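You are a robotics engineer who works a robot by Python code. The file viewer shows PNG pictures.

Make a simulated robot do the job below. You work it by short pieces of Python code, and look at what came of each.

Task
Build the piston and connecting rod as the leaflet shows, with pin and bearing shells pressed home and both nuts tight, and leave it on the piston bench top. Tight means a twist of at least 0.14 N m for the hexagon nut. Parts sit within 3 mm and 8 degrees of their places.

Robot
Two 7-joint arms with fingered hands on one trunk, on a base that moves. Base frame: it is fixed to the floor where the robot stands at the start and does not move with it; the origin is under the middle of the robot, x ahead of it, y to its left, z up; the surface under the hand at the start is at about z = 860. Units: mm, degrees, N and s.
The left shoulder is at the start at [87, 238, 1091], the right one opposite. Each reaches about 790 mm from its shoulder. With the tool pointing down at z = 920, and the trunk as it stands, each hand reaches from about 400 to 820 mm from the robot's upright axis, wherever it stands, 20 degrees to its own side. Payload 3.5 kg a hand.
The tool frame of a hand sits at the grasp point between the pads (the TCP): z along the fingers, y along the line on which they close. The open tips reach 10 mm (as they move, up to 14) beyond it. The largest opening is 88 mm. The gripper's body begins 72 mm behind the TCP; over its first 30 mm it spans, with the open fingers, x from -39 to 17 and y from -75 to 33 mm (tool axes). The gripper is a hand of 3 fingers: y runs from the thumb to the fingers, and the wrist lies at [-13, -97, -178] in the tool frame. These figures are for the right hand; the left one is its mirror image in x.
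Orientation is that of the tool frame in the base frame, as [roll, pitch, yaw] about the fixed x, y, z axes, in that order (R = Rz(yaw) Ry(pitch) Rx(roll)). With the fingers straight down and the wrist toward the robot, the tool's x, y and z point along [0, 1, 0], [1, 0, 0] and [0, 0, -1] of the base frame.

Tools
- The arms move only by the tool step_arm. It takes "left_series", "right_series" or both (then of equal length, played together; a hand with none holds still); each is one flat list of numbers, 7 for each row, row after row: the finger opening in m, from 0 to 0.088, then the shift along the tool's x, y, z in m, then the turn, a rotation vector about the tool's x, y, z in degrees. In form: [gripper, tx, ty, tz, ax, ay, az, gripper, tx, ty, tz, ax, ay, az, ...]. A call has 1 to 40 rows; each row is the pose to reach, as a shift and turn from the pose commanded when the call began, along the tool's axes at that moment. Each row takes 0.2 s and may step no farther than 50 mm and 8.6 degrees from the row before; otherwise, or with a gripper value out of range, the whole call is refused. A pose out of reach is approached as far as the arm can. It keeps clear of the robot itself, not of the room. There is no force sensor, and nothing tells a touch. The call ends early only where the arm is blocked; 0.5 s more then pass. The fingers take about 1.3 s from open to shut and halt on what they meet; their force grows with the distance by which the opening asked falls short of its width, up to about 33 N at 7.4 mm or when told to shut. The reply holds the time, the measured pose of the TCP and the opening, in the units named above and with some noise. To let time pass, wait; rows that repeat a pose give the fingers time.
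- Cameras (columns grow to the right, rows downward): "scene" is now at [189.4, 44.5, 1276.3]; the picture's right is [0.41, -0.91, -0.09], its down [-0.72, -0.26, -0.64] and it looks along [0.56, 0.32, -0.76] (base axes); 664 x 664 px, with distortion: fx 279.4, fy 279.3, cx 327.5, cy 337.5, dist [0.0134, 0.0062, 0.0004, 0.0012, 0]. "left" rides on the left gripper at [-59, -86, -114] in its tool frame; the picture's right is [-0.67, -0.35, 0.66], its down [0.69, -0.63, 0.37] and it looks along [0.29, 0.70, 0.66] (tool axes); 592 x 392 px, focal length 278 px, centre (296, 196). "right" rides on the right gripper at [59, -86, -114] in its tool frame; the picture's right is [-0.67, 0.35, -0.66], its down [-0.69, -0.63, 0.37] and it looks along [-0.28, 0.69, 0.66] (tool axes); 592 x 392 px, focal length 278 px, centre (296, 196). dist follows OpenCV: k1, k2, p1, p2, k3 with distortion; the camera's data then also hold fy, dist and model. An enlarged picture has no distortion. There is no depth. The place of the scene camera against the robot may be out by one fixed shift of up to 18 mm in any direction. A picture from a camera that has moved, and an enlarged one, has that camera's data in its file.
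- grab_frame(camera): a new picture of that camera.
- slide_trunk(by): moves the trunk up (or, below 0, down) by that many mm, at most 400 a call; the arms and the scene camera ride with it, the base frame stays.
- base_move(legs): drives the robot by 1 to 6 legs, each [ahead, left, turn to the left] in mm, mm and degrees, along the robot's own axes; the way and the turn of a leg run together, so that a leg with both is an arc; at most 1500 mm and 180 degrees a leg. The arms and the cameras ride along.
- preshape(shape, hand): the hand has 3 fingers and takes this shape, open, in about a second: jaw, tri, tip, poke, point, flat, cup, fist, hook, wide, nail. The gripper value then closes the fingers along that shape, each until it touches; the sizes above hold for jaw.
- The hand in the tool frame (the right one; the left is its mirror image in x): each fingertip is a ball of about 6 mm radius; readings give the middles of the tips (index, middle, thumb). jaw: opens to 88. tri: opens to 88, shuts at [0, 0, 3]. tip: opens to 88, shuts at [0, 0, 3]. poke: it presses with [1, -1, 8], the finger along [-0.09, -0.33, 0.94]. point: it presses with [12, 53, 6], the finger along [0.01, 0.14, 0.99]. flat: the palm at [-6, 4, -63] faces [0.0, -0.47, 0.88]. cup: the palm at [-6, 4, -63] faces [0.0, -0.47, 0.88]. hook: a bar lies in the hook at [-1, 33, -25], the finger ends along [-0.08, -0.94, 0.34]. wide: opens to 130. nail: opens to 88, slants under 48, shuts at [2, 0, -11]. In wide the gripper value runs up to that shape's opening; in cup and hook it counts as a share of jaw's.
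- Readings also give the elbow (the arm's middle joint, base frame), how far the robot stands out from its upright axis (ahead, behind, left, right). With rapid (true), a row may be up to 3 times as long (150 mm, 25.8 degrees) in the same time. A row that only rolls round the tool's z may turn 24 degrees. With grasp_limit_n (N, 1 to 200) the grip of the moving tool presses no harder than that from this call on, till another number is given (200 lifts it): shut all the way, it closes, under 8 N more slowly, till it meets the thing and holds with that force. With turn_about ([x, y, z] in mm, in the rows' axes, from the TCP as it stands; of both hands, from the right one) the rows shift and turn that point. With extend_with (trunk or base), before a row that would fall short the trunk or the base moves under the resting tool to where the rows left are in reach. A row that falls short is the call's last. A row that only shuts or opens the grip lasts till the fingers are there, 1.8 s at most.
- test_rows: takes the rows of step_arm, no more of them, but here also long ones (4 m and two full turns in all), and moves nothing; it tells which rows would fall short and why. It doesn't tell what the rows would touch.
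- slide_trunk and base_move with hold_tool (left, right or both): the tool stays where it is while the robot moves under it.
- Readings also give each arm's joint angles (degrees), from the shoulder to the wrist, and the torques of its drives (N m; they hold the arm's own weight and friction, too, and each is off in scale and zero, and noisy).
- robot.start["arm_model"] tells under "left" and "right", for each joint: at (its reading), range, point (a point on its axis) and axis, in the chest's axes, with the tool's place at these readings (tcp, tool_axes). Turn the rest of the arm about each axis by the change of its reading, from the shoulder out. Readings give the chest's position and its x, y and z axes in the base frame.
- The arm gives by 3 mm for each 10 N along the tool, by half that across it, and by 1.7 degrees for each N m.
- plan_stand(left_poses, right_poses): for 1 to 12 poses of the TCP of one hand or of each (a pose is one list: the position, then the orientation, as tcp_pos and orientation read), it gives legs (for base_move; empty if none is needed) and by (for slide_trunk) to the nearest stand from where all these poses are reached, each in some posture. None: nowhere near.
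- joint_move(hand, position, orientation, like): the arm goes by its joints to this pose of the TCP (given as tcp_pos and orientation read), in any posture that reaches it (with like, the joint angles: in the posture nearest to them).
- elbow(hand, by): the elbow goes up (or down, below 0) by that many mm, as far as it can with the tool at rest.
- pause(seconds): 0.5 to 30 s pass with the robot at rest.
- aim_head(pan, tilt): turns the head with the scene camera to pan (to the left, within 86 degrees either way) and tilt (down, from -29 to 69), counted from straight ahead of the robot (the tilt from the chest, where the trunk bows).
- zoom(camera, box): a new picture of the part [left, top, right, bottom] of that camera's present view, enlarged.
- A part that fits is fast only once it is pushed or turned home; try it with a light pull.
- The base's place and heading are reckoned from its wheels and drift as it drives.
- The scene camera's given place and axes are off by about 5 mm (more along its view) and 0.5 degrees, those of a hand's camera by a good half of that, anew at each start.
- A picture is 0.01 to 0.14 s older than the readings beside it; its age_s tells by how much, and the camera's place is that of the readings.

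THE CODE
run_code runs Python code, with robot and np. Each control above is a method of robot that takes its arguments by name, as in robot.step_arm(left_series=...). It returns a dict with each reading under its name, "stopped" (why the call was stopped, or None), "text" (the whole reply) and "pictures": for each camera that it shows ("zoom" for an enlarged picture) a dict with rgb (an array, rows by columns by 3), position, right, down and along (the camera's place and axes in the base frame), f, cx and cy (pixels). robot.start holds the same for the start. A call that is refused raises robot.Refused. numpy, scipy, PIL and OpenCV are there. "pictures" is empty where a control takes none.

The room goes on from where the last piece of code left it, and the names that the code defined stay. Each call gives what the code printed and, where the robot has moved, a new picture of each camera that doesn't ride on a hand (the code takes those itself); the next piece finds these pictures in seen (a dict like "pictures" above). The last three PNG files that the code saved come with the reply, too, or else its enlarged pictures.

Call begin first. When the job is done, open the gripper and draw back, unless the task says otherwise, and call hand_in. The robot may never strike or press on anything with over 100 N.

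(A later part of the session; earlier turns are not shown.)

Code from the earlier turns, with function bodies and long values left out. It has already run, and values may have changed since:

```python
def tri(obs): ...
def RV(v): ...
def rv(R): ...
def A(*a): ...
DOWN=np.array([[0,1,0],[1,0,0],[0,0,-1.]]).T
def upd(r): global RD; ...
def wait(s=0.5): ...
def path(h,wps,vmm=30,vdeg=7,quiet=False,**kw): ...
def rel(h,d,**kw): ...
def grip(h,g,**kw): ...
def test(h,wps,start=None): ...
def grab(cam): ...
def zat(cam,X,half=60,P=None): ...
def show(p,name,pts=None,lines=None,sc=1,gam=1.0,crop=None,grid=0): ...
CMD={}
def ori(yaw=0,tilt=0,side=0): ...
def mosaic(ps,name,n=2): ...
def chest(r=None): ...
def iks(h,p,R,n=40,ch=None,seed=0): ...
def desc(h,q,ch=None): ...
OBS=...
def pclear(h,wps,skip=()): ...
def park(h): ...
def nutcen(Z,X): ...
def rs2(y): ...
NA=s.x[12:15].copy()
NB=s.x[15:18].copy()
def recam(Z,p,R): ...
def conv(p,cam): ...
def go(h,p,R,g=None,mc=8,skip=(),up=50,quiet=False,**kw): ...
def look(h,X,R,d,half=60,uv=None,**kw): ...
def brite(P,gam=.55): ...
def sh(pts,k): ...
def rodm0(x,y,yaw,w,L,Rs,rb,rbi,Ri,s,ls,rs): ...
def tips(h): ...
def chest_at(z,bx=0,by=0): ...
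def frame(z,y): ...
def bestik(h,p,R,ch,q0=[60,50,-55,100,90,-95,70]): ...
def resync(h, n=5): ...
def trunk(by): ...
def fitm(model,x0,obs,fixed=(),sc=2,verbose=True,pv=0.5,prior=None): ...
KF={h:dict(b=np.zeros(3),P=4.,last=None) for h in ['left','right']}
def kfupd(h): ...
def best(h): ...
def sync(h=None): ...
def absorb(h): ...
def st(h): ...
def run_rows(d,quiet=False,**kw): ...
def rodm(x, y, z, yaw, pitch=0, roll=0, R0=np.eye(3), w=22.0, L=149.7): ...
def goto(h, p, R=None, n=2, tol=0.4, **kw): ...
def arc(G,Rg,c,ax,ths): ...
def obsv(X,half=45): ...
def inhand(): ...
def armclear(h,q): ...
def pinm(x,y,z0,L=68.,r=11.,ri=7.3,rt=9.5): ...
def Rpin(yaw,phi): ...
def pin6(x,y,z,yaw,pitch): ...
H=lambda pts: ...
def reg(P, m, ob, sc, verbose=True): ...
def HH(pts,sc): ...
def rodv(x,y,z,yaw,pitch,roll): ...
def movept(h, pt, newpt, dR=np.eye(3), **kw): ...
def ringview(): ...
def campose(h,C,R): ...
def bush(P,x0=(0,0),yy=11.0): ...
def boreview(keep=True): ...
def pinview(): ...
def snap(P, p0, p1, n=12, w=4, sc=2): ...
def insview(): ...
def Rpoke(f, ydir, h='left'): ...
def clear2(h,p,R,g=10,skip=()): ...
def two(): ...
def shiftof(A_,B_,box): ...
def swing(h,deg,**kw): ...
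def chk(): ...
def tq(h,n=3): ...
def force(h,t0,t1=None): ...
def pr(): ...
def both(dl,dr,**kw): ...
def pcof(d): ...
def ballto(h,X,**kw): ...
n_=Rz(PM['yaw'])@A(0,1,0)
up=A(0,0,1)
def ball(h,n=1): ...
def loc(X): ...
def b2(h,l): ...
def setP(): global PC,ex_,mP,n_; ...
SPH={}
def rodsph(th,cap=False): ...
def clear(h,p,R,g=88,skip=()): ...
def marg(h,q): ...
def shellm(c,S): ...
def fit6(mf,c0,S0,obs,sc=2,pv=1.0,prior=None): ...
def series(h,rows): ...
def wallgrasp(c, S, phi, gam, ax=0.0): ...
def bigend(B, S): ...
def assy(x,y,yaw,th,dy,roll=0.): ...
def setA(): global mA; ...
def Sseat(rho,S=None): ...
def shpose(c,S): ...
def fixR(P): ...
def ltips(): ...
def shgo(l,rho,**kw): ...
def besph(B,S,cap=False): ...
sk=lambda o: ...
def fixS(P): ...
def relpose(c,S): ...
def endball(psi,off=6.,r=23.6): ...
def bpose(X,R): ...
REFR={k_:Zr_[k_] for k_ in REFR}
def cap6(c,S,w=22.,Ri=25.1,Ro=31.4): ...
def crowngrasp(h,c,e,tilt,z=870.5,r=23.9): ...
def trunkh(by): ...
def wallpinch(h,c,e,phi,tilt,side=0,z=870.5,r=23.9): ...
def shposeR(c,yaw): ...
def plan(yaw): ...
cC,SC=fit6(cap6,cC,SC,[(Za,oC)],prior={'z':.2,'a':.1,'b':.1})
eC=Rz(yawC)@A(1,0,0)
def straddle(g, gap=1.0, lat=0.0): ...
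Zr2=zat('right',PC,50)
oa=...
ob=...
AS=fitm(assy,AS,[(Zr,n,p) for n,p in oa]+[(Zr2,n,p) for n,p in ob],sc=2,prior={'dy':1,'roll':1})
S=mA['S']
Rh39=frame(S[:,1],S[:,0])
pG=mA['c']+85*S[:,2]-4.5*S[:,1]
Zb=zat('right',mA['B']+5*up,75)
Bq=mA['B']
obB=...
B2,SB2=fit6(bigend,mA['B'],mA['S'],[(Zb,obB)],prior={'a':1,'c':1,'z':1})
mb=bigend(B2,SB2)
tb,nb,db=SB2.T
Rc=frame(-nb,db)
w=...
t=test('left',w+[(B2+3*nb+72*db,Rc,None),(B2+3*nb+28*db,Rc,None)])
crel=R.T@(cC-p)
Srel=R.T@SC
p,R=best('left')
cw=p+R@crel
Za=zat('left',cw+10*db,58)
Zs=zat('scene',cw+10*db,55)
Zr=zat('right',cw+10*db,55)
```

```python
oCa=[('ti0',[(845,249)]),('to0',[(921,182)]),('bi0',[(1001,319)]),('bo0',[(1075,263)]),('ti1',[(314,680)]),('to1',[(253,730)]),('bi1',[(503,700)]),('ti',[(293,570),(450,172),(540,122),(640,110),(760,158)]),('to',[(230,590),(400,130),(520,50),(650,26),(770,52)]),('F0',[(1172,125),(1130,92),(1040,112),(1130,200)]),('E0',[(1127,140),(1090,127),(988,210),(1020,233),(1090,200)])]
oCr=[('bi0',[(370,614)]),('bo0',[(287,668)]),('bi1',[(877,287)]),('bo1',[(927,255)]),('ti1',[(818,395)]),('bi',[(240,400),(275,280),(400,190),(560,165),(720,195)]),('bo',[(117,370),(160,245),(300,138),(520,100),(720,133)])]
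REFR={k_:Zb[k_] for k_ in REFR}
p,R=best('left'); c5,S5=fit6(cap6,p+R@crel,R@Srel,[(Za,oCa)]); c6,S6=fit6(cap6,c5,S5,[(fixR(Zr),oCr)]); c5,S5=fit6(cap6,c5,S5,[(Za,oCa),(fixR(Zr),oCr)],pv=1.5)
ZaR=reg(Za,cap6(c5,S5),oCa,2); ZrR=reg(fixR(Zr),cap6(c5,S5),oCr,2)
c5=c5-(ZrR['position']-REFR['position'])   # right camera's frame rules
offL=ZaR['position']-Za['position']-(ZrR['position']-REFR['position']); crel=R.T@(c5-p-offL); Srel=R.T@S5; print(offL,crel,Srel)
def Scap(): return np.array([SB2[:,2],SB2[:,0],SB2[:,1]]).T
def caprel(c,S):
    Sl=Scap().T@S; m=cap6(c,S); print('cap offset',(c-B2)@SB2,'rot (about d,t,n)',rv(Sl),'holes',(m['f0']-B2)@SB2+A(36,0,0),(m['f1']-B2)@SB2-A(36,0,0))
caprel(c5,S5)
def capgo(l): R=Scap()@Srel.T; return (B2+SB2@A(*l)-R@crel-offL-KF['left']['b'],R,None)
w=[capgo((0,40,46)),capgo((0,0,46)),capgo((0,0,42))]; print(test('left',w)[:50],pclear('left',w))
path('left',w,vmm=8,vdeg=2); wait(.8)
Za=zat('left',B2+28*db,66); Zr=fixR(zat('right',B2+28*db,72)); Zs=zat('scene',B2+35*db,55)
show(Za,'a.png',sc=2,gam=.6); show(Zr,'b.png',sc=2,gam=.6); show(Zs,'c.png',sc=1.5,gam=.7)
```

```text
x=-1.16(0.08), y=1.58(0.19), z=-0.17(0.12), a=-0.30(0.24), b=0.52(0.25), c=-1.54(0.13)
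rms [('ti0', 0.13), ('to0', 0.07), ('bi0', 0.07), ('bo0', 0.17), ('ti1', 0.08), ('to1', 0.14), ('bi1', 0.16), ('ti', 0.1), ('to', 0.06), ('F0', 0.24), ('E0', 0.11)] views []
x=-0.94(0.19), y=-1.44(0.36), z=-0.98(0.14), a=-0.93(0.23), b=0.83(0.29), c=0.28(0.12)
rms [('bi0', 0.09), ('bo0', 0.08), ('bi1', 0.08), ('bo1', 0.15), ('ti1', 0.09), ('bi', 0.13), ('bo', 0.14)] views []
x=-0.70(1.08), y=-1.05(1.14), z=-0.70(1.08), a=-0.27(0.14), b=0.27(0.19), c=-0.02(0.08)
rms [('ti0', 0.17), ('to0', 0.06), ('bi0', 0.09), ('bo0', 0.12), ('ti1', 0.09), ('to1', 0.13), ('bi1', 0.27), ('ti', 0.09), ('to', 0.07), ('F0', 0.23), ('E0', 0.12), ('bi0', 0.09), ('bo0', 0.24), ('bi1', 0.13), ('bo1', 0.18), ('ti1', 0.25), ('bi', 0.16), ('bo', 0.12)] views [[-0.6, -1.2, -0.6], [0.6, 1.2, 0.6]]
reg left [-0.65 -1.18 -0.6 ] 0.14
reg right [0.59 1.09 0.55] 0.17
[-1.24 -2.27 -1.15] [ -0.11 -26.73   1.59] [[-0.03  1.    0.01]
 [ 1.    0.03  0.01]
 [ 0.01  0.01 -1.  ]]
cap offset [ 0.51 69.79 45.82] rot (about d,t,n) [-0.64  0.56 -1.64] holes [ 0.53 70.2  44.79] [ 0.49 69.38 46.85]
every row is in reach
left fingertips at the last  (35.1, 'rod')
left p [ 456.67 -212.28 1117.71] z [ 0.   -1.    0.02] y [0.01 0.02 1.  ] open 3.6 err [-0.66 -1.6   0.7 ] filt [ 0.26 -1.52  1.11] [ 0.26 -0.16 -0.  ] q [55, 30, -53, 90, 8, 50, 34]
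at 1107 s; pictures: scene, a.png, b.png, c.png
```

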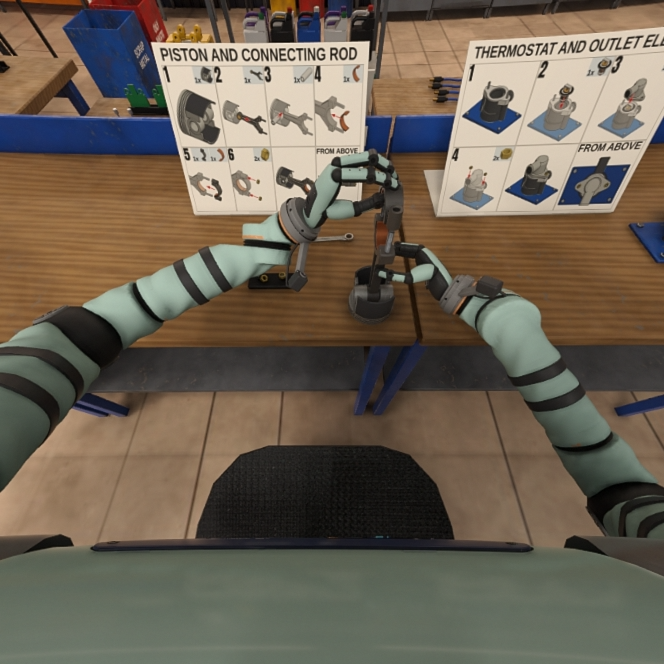

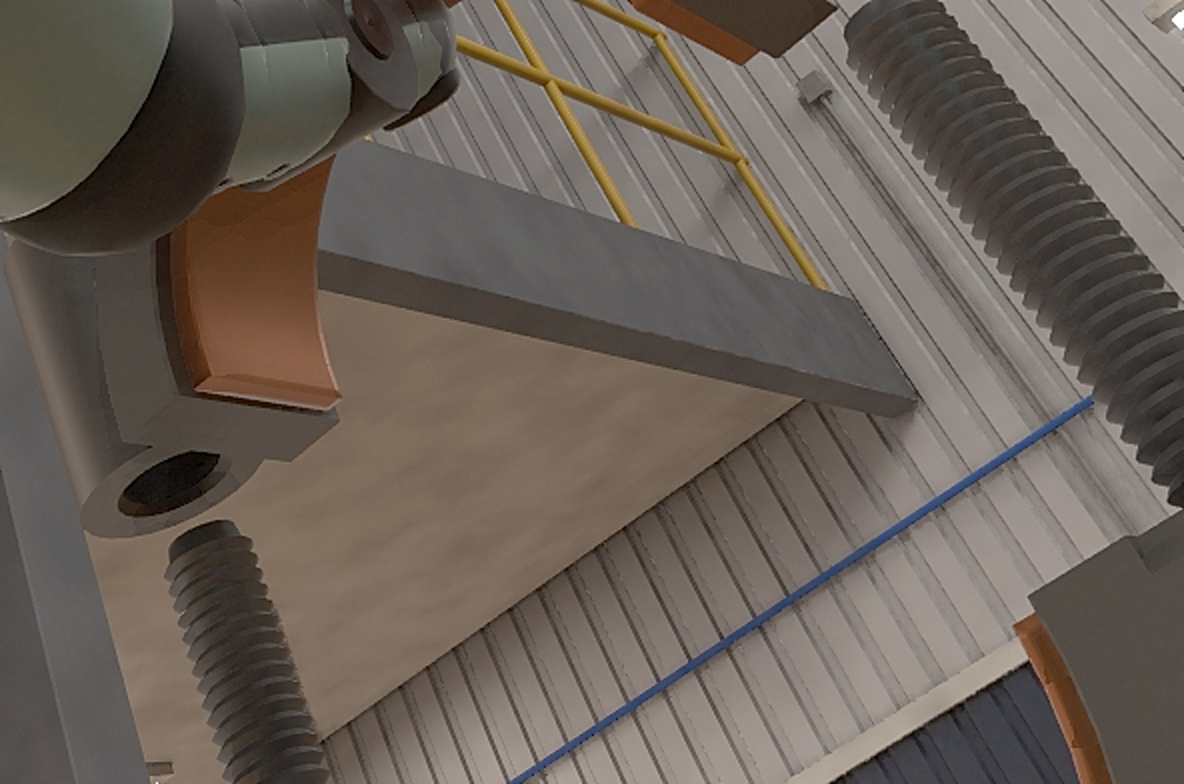

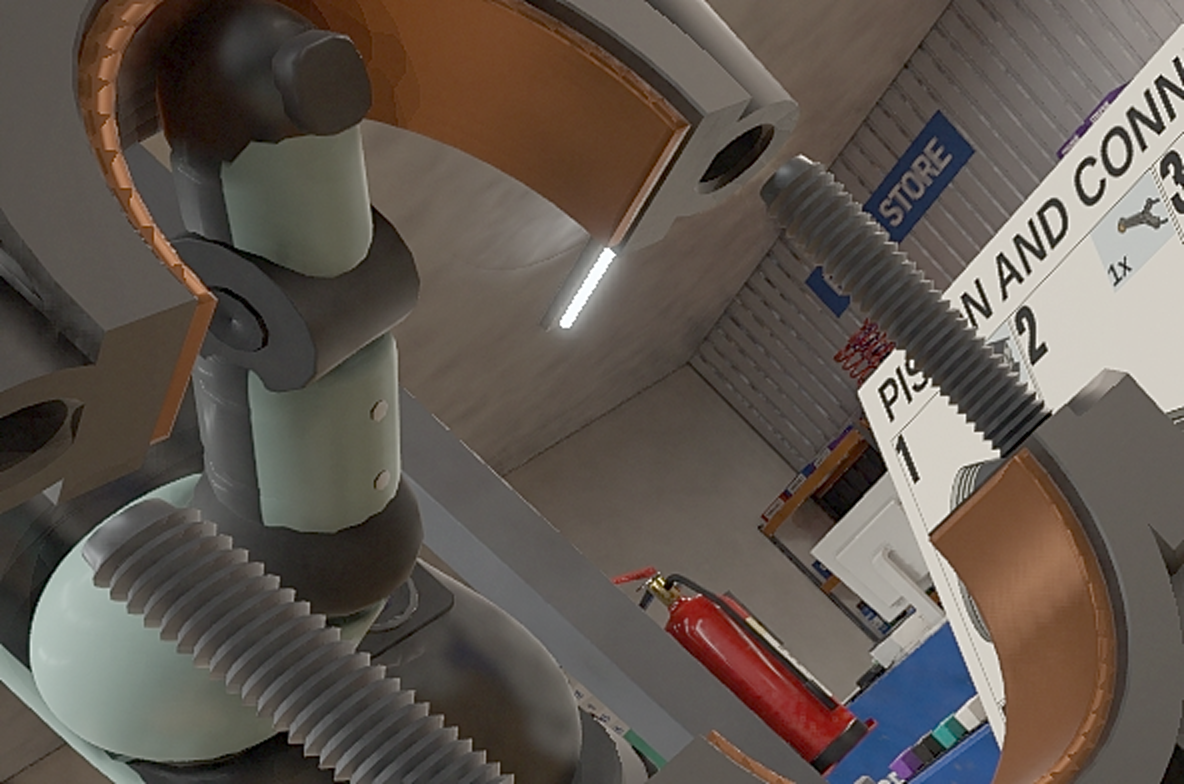

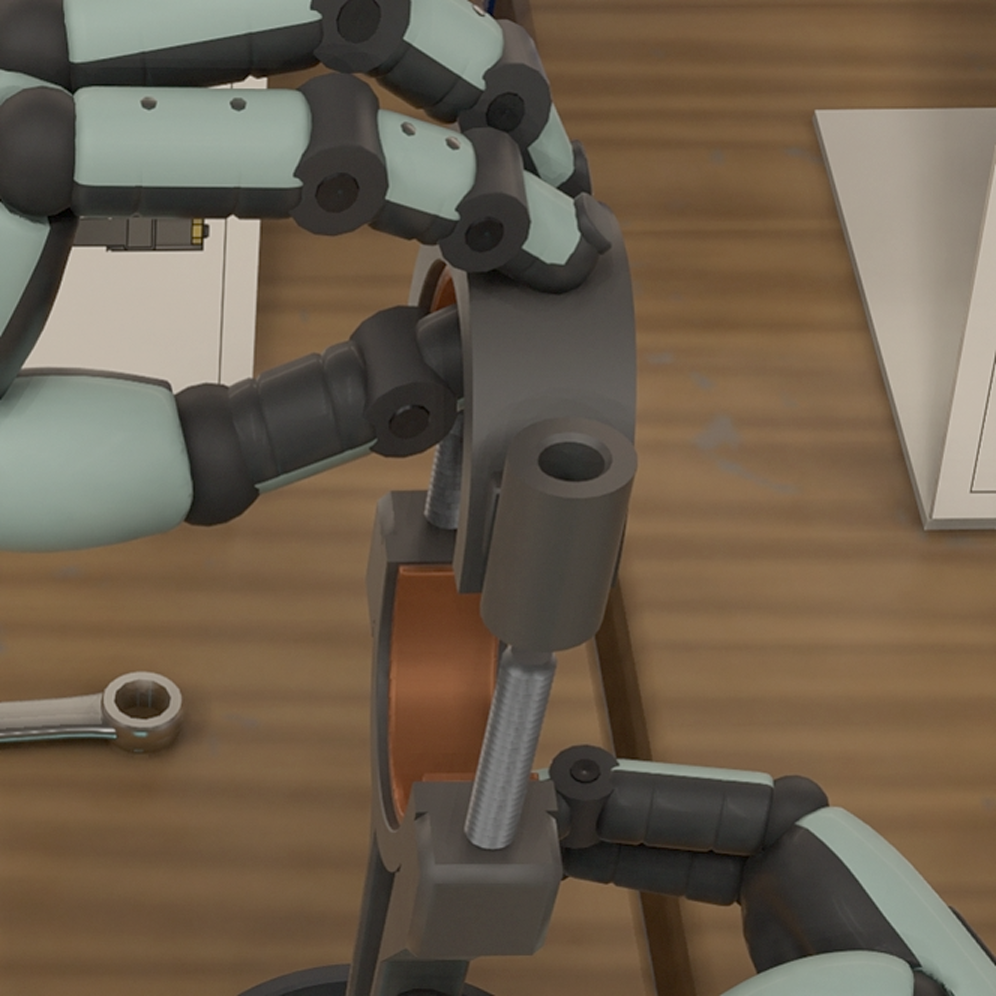

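```python
Q={(h,k):zat(h,mb['T'+k]+3*db,16) for h in ['left','right'] for k in 'nf'}
def gm(P,g=.55): return (255*(np.asarray(P['rgb'])/255.)**g).astype(np.uint8)
mosaic([gm(Q[k]) for k in [('left','n'),('left','f'),('right','n'),('right','f')]],'a.png')
```

```text
at 1107 s; pictures: a.png
```

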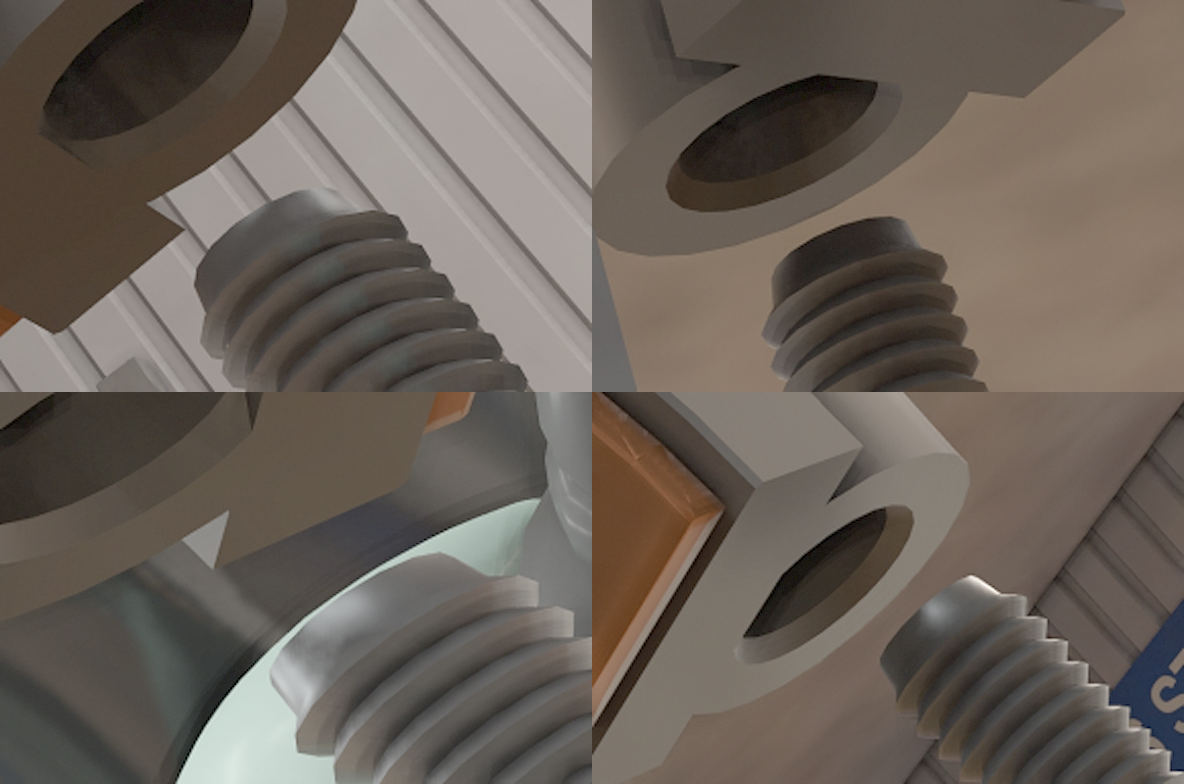

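```python
Zr3=zat('right',mb['Tn']+7*db,20); show(Zr3,'a.png',sc=1,gam=.55)
hf,e=tri([(Q['left','f'],193,142),(Q['right','f'],232,190)]); tf,e2_=tri([(Q['left','f'],247,245),(Q['right','f'],337,224)]); print('far',(hf-tf)@SB2,e,e2_,(tf-B2)@SB2)
tn,e=tri([(Q['left','n'],267,232),(Q['right','n'],366,223)]); print((tn-B2)@SB2,e,np.linalg.norm(tn-tf))
```

```text
far [-0.87  2.33  3.99] [np.float64(0.02), np.float64(0.02)] [np.float64(0.18), np.float64(0.18)] [38.24  1.54 37.13]
[-34.6    1.52  37.18] [np.float64(0.08), np.float64(0.08)] 72.84194537953758
at 1107 s; pictures: a.png
```

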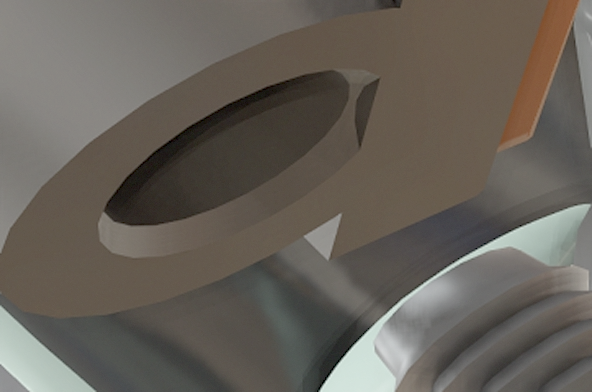

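```python
hn,e=tri([(Q['left','n'],165,70),(Zr3,241,160)]); dn=(hn-tn)@SB2; df=(hf-tf)@SB2; print('near',dn,e,'far',df)
def capcorr(dn,df,dz):
    d=(dn+df)/2; dR=RV(db*np.degrees(-(df[1]-dn[1])/72))@RV(nb*np.degrees((df[2]-dn[2])/72)); print(d,rv(dR))
    p,R=CMD['left']; c=p+R@crel
    path('left',[(c+dR@(p-c)+SB2@A(-d[0],-d[1],dz-d[2]),dR@R,None)],vmm=2,vdeg=1,quiet=True); wait(.8)
capcorr(dn,df,2.2)
Q={(h,k):zat(h,mb['T'+k]+2.5*db,18) for h in ['left','right'] for k in 'nf'}
mosaic([gm(Q[k]) for k in [('left','n'),('left','f'),('right','n'),('right','f')]],'a.png')
```

```text
near [-0.85 -0.28  7.31] [np.float64(0.23), np.float64(0.23)] far [-0.87  2.33  3.99]
[-0.86  1.03  5.65] [-0.05 -2.69 -2.02]
at 1109 s; pictures: scene, a.png
```

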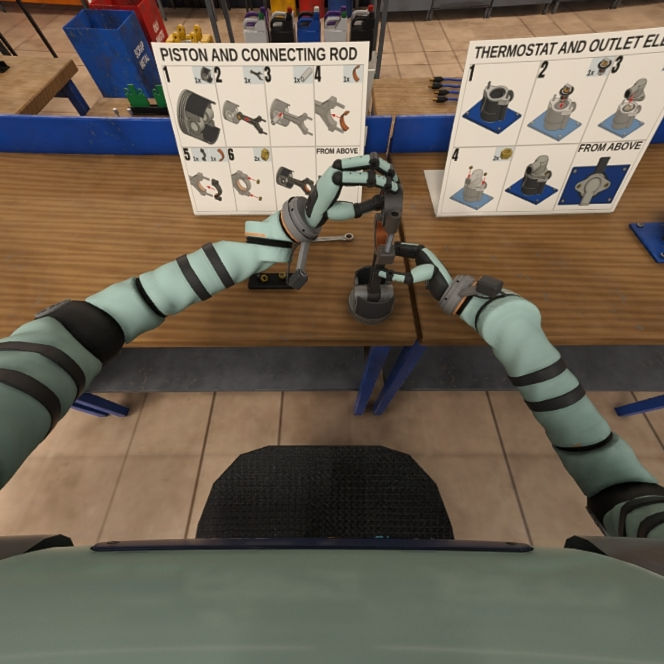

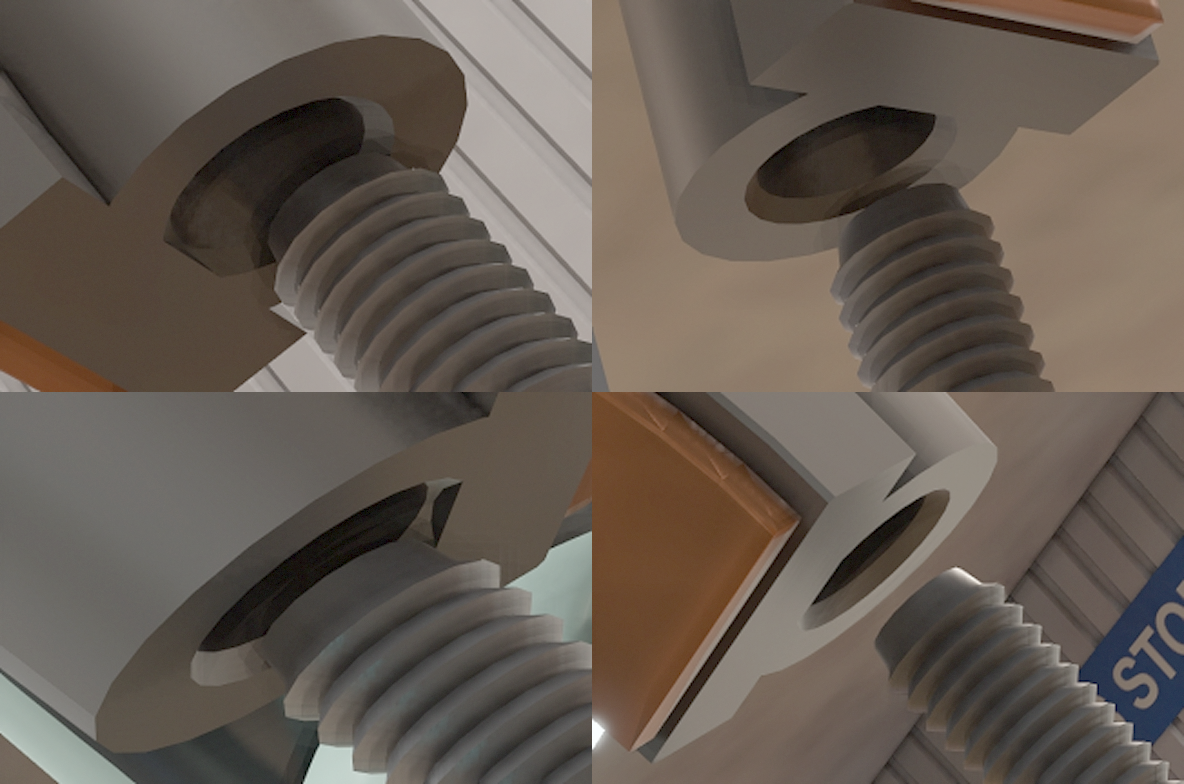

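```python
def off2(k,hl,hr,tl,tr): return (tri([(Q['left',k],*hl),(Q['right',k],*hr)])[0]-tri([(Q['left',k],*tl),(Q['right',k],*tr)])[0])@SB2
dn=off2('n',(281,185),(326,186),(328,192),(340,198)); df=off2('f',(260,166),(285,167),(306,212),(325,210)); print(dn,df)
capcorr(dn,df,1.0); tL=tq('left'); tR=tq('right',1)
for i in range(3):
    rel('left',-2.5*db,vmm=1.5,quiet=True); wait(.5); print(force('left',tL),force('right',tR))
Za=zat('left',B2+30*db,66); Zr=fixR(zat('right',B2+28*db,72)); Zs=zat('scene',B2+30*db,55)
show(Za,'a.png',sc=1.5,gam=.6); show(Zr,'b.png',sc=1.5,gam=.6); show(Zs,'c.png',sc=1.2,gam=.7)
```

```text
[0.91 1.49 0.93] [1.   0.8  2.88]
[0.95 1.15 1.91] [0.   1.56 0.52]
[ 0.1  -0.24 -0.01] [0.57 0.72 0.17]
[-0.28  0.32 -0.11] [0.35 0.03 0.07]
[-0.6  -0.21  0.2 ] [ 1.02  0.41 -0.12]
at 1116 s; pictures: scene, a.png, b.png, c.png
```

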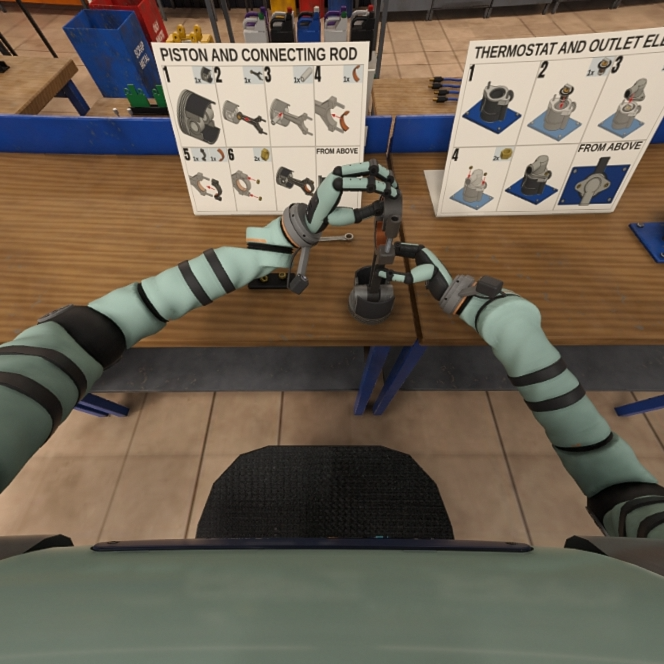

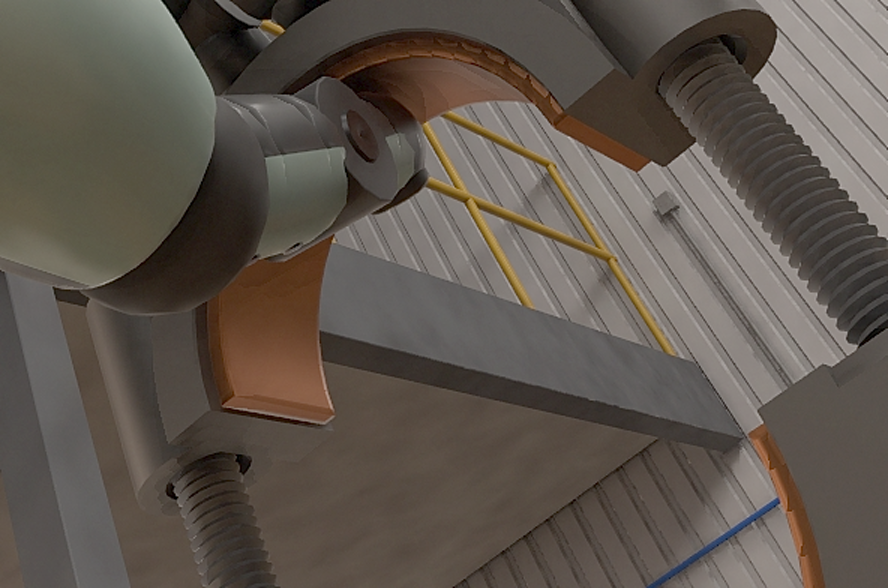

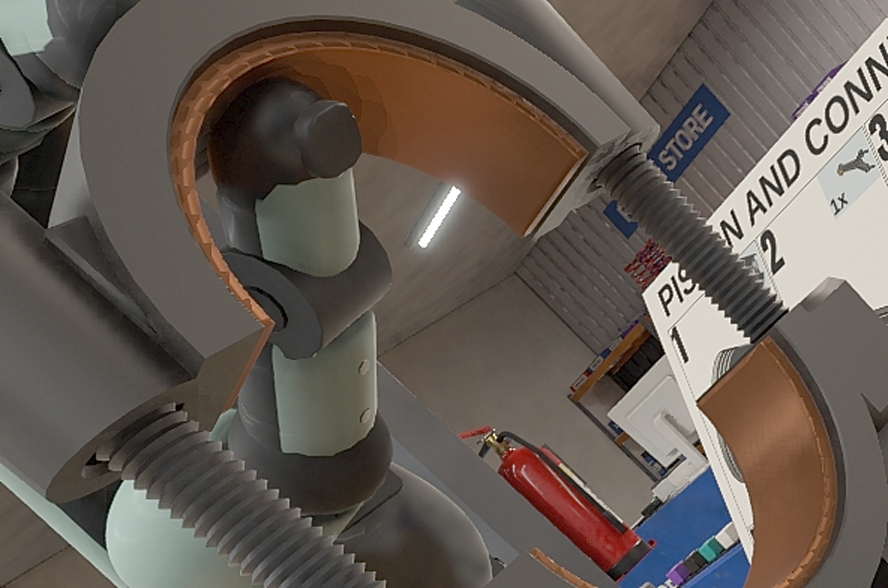

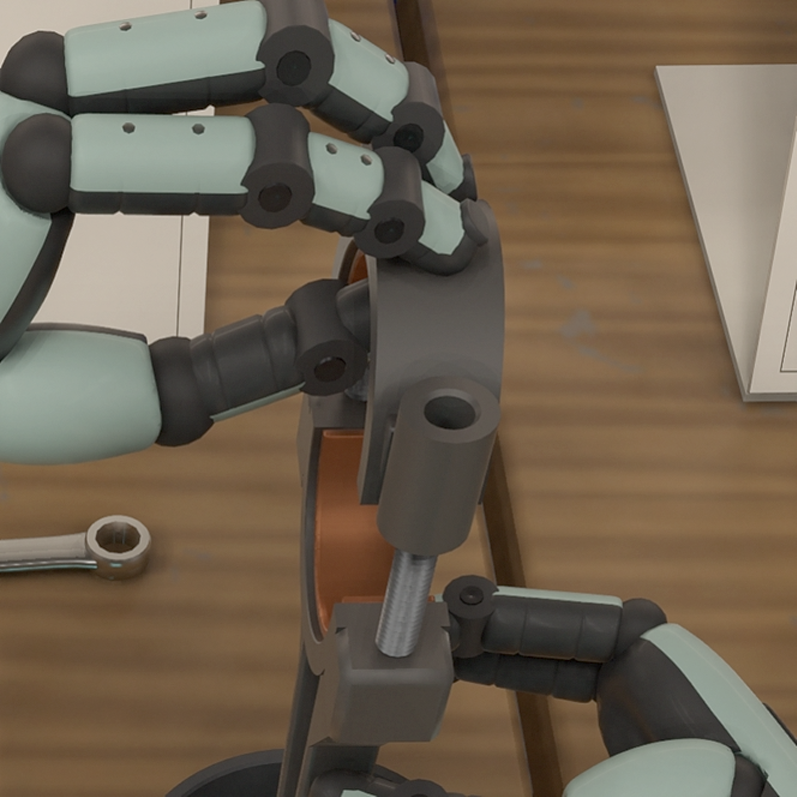

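```python
tot=0
for d in (6,6,6,5,3,2,1.5,1.5):
    rel('left',-d*db,vmm=2.5,quiet=True); wait(.5); f=force('left',tL); tot+=d; print(tot,f,force('right',tR))
    if -f[2]>5: break
Za=zat('left',B2+8*db,60); Zr=fixR(zat('right',B2+8*db,72)); Zs=zat('scene',B2+10*db,55)
show(Za,'a.png',sc=1.5,gam=.6); show(Zr,'b.png',sc=1.5,gam=.6); show(Zs,'c.png',sc=1.2,gam=.7)
```

```text
6 [-0.14 -0.12 -0.14] [ 0.46  0.29 -0.05]
12 [-0.38 -0.59  0.42] [ 0.4  -0.05 -0.18]
18 [0.03 0.01 0.11] [ 0.53 -0.03 -1.02]
23 [-0.36 -0.08  0.05] [ 0.6   0.33 -1.04]
26 [-0.66 -0.66  0.24] [ 0.75  0.25 -0.82]
28 [-0.25 -0.42  0.25] [ 0.69  0.24 -1.06]
29.5 [-0.36  0.03 -0.19] [ 0.33  0.39 -0.87]
31.0 [-0.42 -0.42 -3.75] [ 0.6   0.66 -0.96]
at 1126 s; pictures: scene, a.png, b.png, c.png
```

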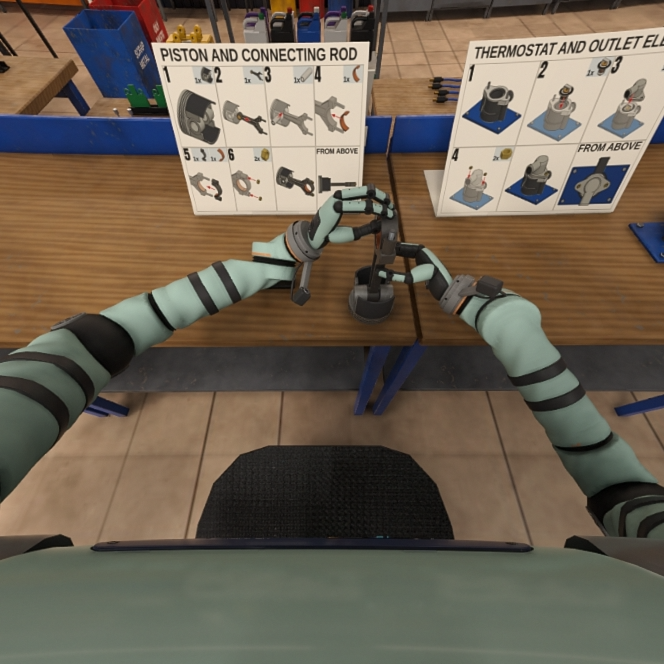

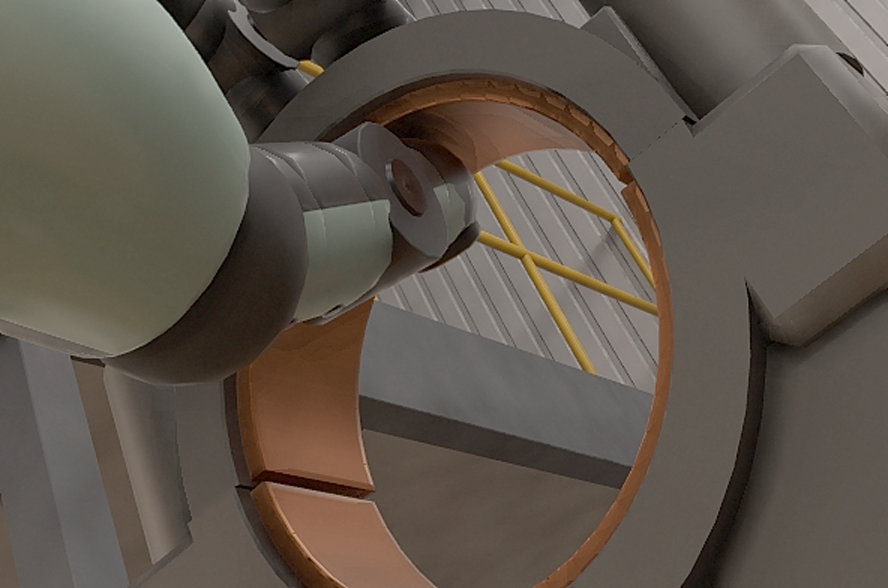

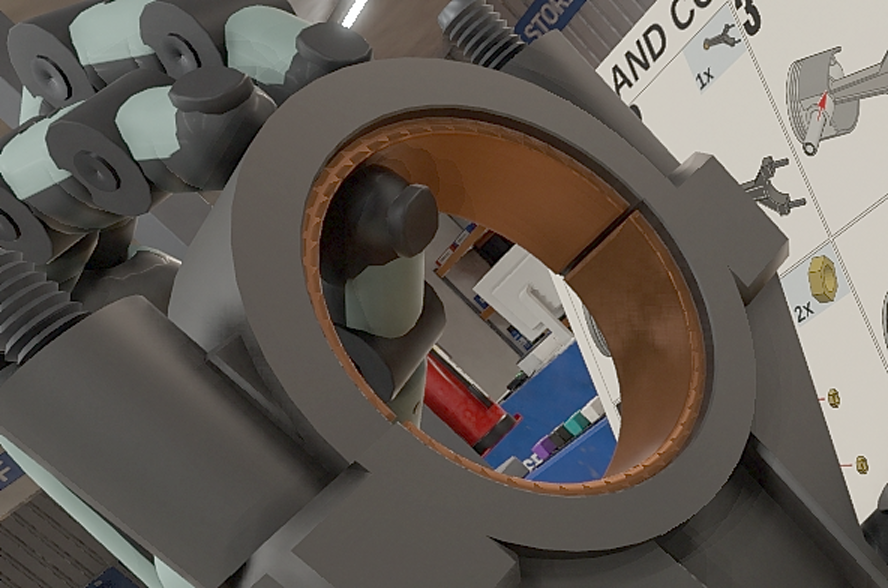

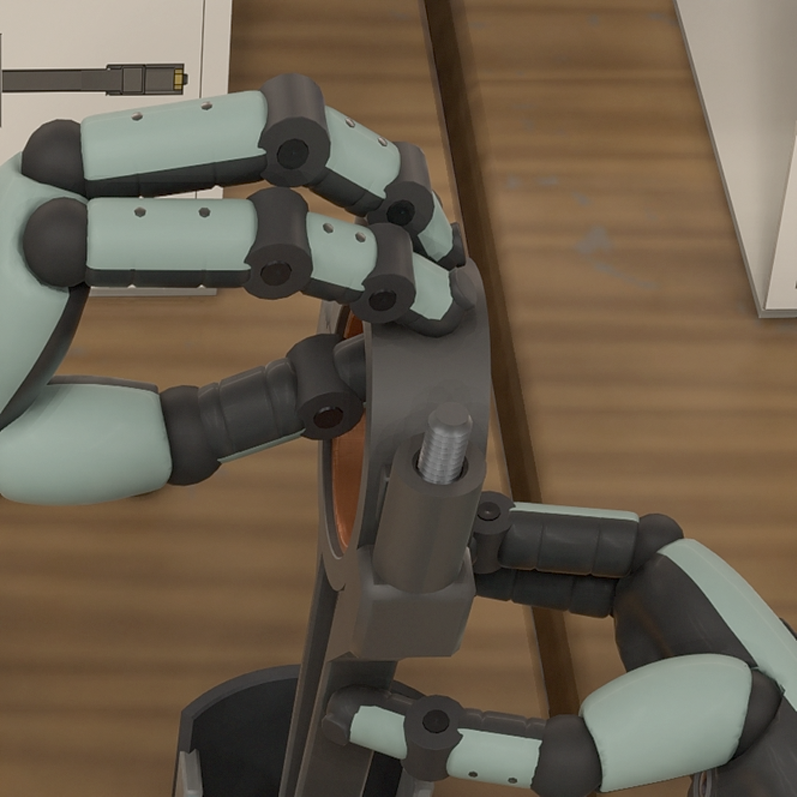

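```python
rel('left',1.0*db,quiet=True); grip('left',18,grasp_limit_n=14); wait(.6); tL=tq('left',2)
for d in (4,2,1.5,1.5,1.5):
    rel('left',-d*db,vmm=2,quiet=True); wait(.5); f=force('left',tL); print(f,tips('left')[:,1])
    if -f[2]>8: break
rel('left',9*db,vmm=3,quiet=True); rel('left',45*nb,vmm=8,quiet=True); wait(.6)
Za=zat('left',B2+8*db,60); Zr=fixR(zat('right',B2+8*db,72)); Zs=zat('scene',B2+10*db,55)
show(Za,'a.png',sc=1.5,gam=.6); show(Zr,'b.png',sc=1.5,gam=.6); show(Zs,'c.png',sc=1.2,gam=.7)
```

```text
left p [ 457.18 -215.27 1076.55] z [-0.02 -1.    0.02] y [-0.    0.02  1.  ] open 19.0 err [ 1.16 -1.44  1.89] filt [ 0.78 -1.48  1.73] [0.41 0.16 0.31] q [54, 27, -56, 83, 3, 59, 31]
[ 0.26  0.23 -0.34] [ 14.6  13.9 -14.9]
[ 0.18  0.24 -0.36] [ 14.6  13.9 -14.9]
[-0.14  0.33 -1.58] [ 15.6  14.5 -16.2]
[-0.12 -0.15 -4.01] [ 16.6  16.1 -16.2]
[ 0.12 -0.32 -7.05] [ 16.3  15.7 -16.2]
at 1139 s; pictures: scene, a.png, b.png, c.png
```

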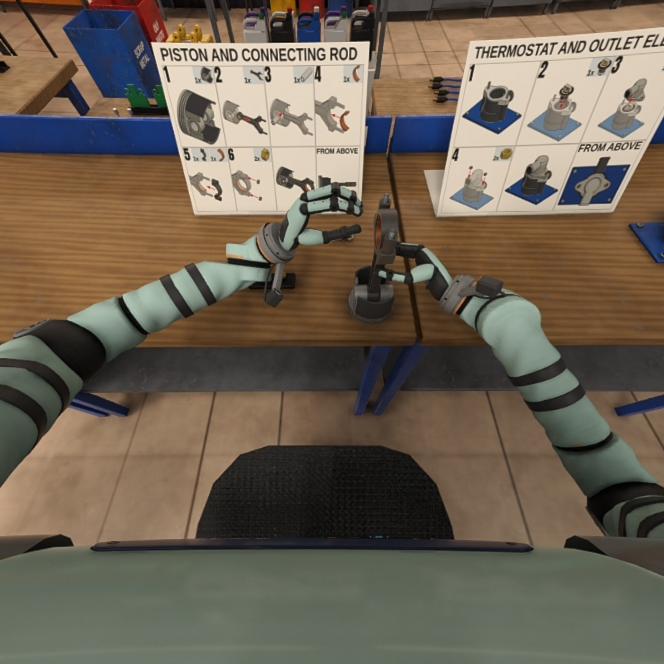

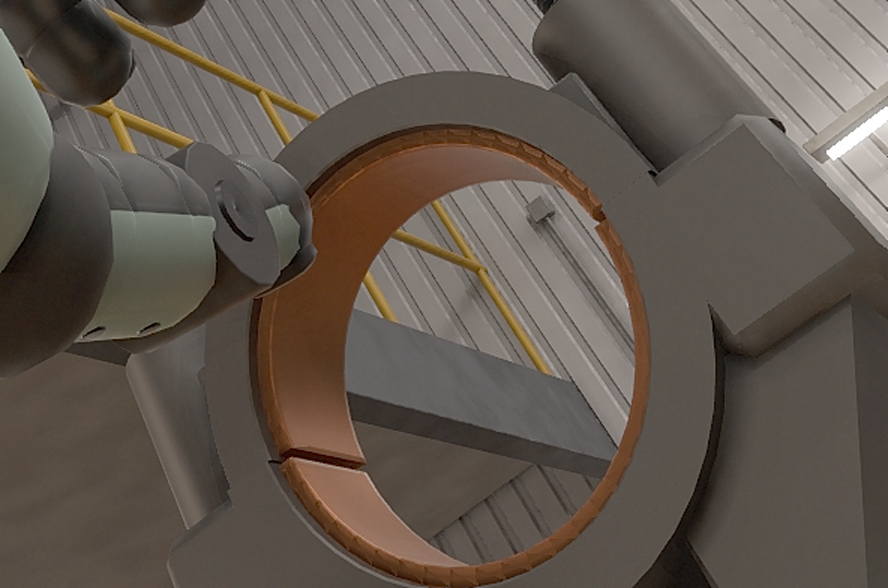

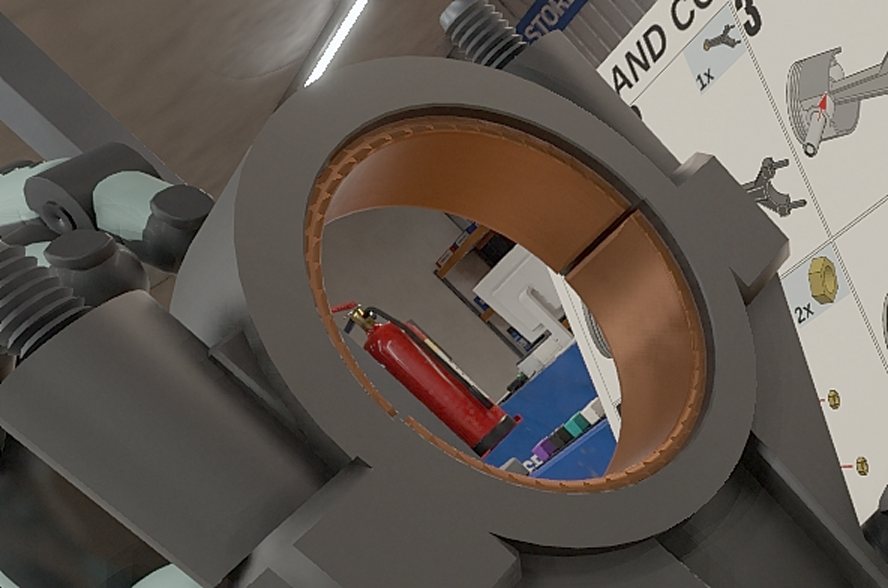

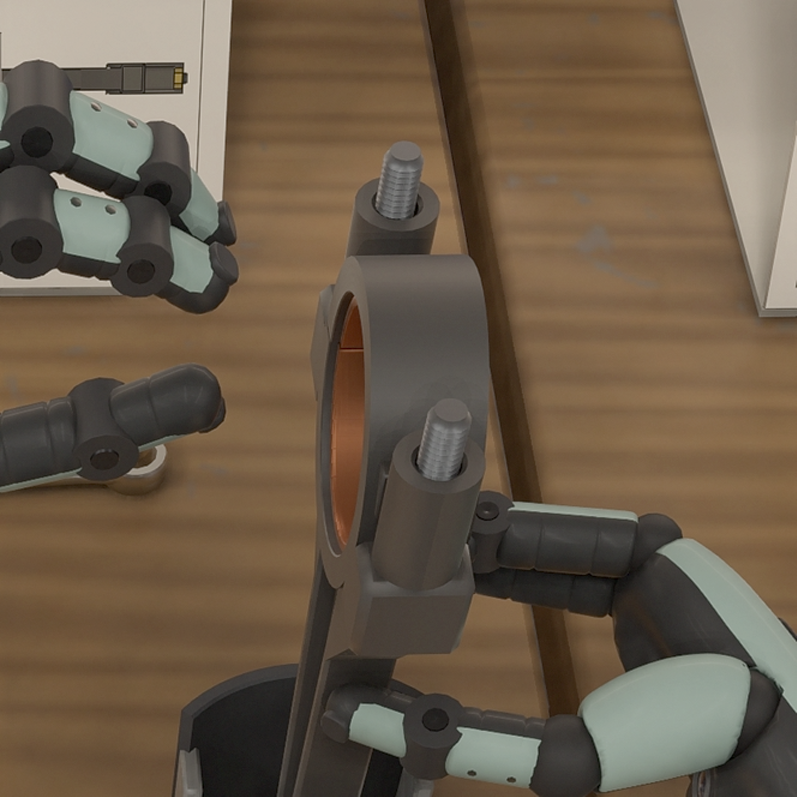

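```python
import inspect
st('left'); st('right')
P=grab('scene'); show(P,'a.png')
P=grab('right'); show(P,'b.png')
P=grab('left'); show(P,'c.png')
```

```text
left p [ 456.59 -170.69 1073.6 ] z [-0.02 -1.    0.02] y [-0.    0.02  1.  ] open 17.2 err [-0.9  -2.09  0.74] filt [-0.35 -1.85  1.24] [0.31 0.16 0.21] q [51, 34, -55, 86, 2, 62, 32]
right p [ 457.56 -221.39  984.53] z [ 0.04  1.   -0.03] y [ 1.   -0.04  0.02] open 21.1 err [-0.49 -2.39 -0.75] filt [-0.47 -2.34 -0.32] [ 0.08 -0.06 -0.07] q [11, 32, -14, 116, 92, -33, 50]
at 1139 s; pictures: a.png, b.png, c.png
```

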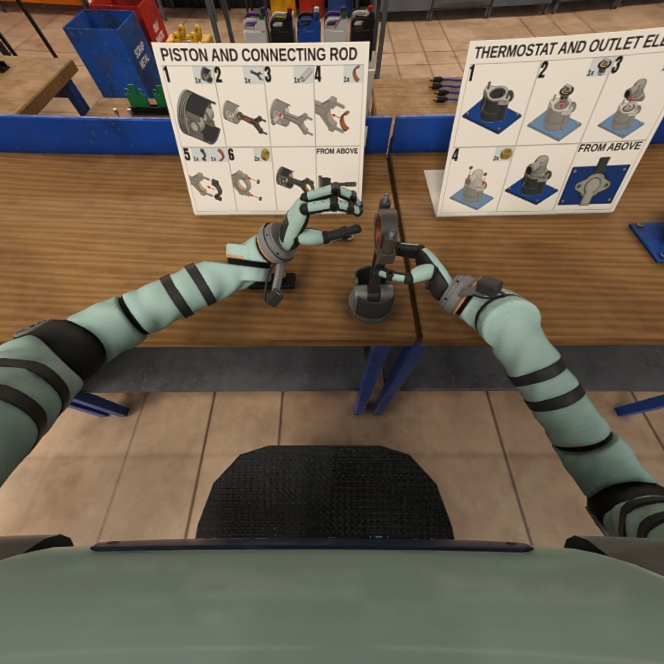

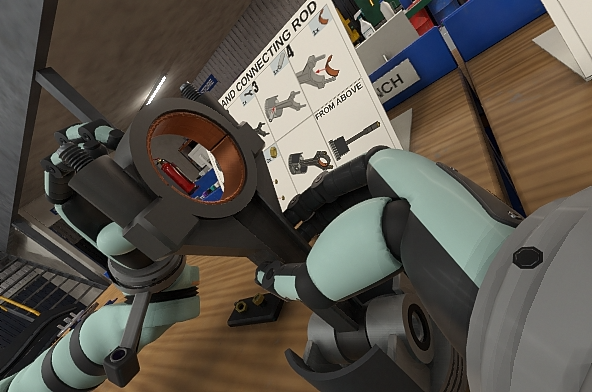

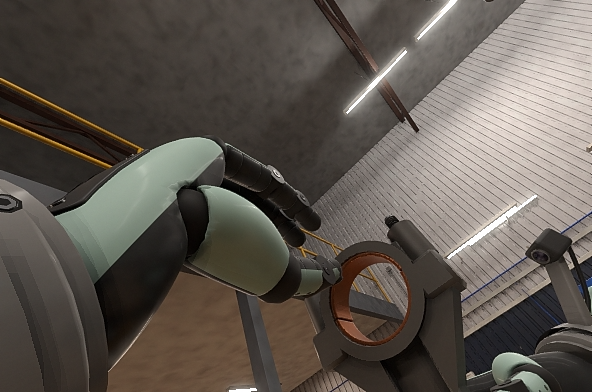

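```python
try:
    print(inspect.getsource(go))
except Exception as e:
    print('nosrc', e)
am=robot.start['arm_model']['left']
print(type(am), am.keys() if hasattr(am,'keys') else len(am))
import json
print(json.dumps(am)[:2500])
print(DOWN, ori(0,0,0), ori(-45,0,0))
print(OBS, SPH.keys())
print(B2,SB2,NA,NB)
print(RD.keys() if hasattr(RD,'keys') else RD)
```

```text
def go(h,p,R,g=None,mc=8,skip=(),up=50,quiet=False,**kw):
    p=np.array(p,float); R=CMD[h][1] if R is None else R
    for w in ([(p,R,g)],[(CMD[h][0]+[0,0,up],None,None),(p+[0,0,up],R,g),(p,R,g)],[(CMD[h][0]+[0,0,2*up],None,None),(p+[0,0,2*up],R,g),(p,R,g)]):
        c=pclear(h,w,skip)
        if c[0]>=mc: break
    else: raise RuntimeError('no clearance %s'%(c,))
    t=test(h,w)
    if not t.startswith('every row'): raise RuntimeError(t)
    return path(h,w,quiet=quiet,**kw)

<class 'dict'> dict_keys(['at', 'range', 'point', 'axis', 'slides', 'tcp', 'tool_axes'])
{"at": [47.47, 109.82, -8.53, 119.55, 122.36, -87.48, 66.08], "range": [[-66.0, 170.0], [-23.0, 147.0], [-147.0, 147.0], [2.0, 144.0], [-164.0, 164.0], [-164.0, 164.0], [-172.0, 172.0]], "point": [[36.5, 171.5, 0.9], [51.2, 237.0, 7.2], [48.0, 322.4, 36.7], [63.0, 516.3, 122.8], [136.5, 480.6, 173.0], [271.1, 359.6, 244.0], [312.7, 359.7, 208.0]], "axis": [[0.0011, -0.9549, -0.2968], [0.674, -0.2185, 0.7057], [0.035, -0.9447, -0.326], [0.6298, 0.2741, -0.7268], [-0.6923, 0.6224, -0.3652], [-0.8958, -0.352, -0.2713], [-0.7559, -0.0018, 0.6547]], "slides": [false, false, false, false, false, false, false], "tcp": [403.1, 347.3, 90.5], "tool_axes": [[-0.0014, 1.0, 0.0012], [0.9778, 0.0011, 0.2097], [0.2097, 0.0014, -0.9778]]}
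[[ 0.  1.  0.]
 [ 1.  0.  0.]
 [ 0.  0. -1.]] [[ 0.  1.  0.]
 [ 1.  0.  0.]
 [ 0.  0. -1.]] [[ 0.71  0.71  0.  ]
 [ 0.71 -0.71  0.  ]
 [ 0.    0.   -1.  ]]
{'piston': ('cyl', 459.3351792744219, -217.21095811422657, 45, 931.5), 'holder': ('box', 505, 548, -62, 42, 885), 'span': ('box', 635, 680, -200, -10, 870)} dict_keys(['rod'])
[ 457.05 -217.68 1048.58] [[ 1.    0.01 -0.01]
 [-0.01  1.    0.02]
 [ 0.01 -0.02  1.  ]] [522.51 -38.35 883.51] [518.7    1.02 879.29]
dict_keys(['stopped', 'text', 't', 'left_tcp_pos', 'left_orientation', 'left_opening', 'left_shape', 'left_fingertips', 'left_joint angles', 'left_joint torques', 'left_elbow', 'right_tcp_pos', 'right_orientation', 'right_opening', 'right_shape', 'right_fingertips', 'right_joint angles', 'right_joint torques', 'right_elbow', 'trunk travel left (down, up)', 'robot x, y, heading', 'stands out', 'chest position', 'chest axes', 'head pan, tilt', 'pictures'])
at 1139 s; pictures: none, as the robot has not moved
```

```python
import time
print(RD['trunk travel left (down, up)'], chest())
SF=B2+36*tb+27*db; SN=B2-36*tb+27*db
print(SF,SN)
for nm,S in (('far',SF),('near',SN)):
    for yaw in (30,0,-30,-60,-90,-120,-150,-180):
        sol=iks('left',S+[0,0,3],ori(yaw),n=24)
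        sol=sorted(sol,key=lambda q:-marg('left',q))
        print(nm,yaw,len(sol),[ (np.round(q).astype(int).tolist(),round(marg('left',q))) for q in sol[:2]])
```

```text
[-249.0, 206.0] (array([   9.  , -124.37, 1171.2 ]), array([[ 0.99,  0.  ,  0.12],
       [-0.  ,  1.  , -0.  ],
       [-0.12,  0.  ,  0.99]]))
[ 492.67 -217.5  1076.07] [ 420.68 -216.71 1075.07]
far 30 8 [([118, 15, -85, 77, -142, 119, -107], 22), ([116, 15, -83, 77, -146, 122, -109], 18)]
far 0 15 [([99, 20, -63, 90, 97, -121, 126], 43), ([109, 24, -76, 90, -147, 106, -123], 17)]
far -30 13 [([93, 26, -59, 94, 90, -99, 85], 49), ([88, 22, -52, 94, 88, -107, 85], 45)]
far -60 7 [([89, 27, -53, 89, 99, -87, 43], 50), ([147, 21, -138, 89, -158, -23, -40], 6)]
far -90 8 [([115, 33, -94, 76, -59, 57, 128], 44), ([74, -13, 4, 75, 155, 149, 78], 9)]
far -120 10 [([86, 5, -23, 54, 128, -131, -12], 28), ([129, 16, -131, 55, -10, 83, 61], 16)]
far -150 0 []
far -180 0 []
near 30 6 [([123, 17, -86, 92, -137, 122, -95], 27), ([122, 17, -85, 92, -137, 123, -95], 27)]
near 0 9 [([105, 22, -69, 104, 107, -124, 144], 28), ([113, 25, -78, 104, -145, 111, -112], 19)]
near -30 7 [([89, 24, -54, 109, 94, -115, 103], 35), ([113, 34, -80, 109, -132, 82, -126], 32)]
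near -60 12 [([87, 29, -53, 106, 97, -92, 59], 38), ([139, 35, -115, 106, -75, 24, -155], 17)]
near -90 9 [([89, 31, -55, 96, 117, -83, 16], 47), ([145, 27, -131, 96, -151, -35, -67], 13)]
near -120 7 [([77, 7, -26, 80, 131, -133, 6], 30), ([135, 25, -124, 81, -9, 63, 72], 23)]
near -150 8 [([95, 14, -53, 62, -108, 125, 60], 37), ([89, 8, -39, 62, -131, 139, 53], 25)]
near -180 6 [([129, 4, -125, 44, -45, 127, 1], 22), ([121, 8, -104, 45, -153, -130, -78], 11)]
at 1139 s; pictures: none, as the robot has not moved
```

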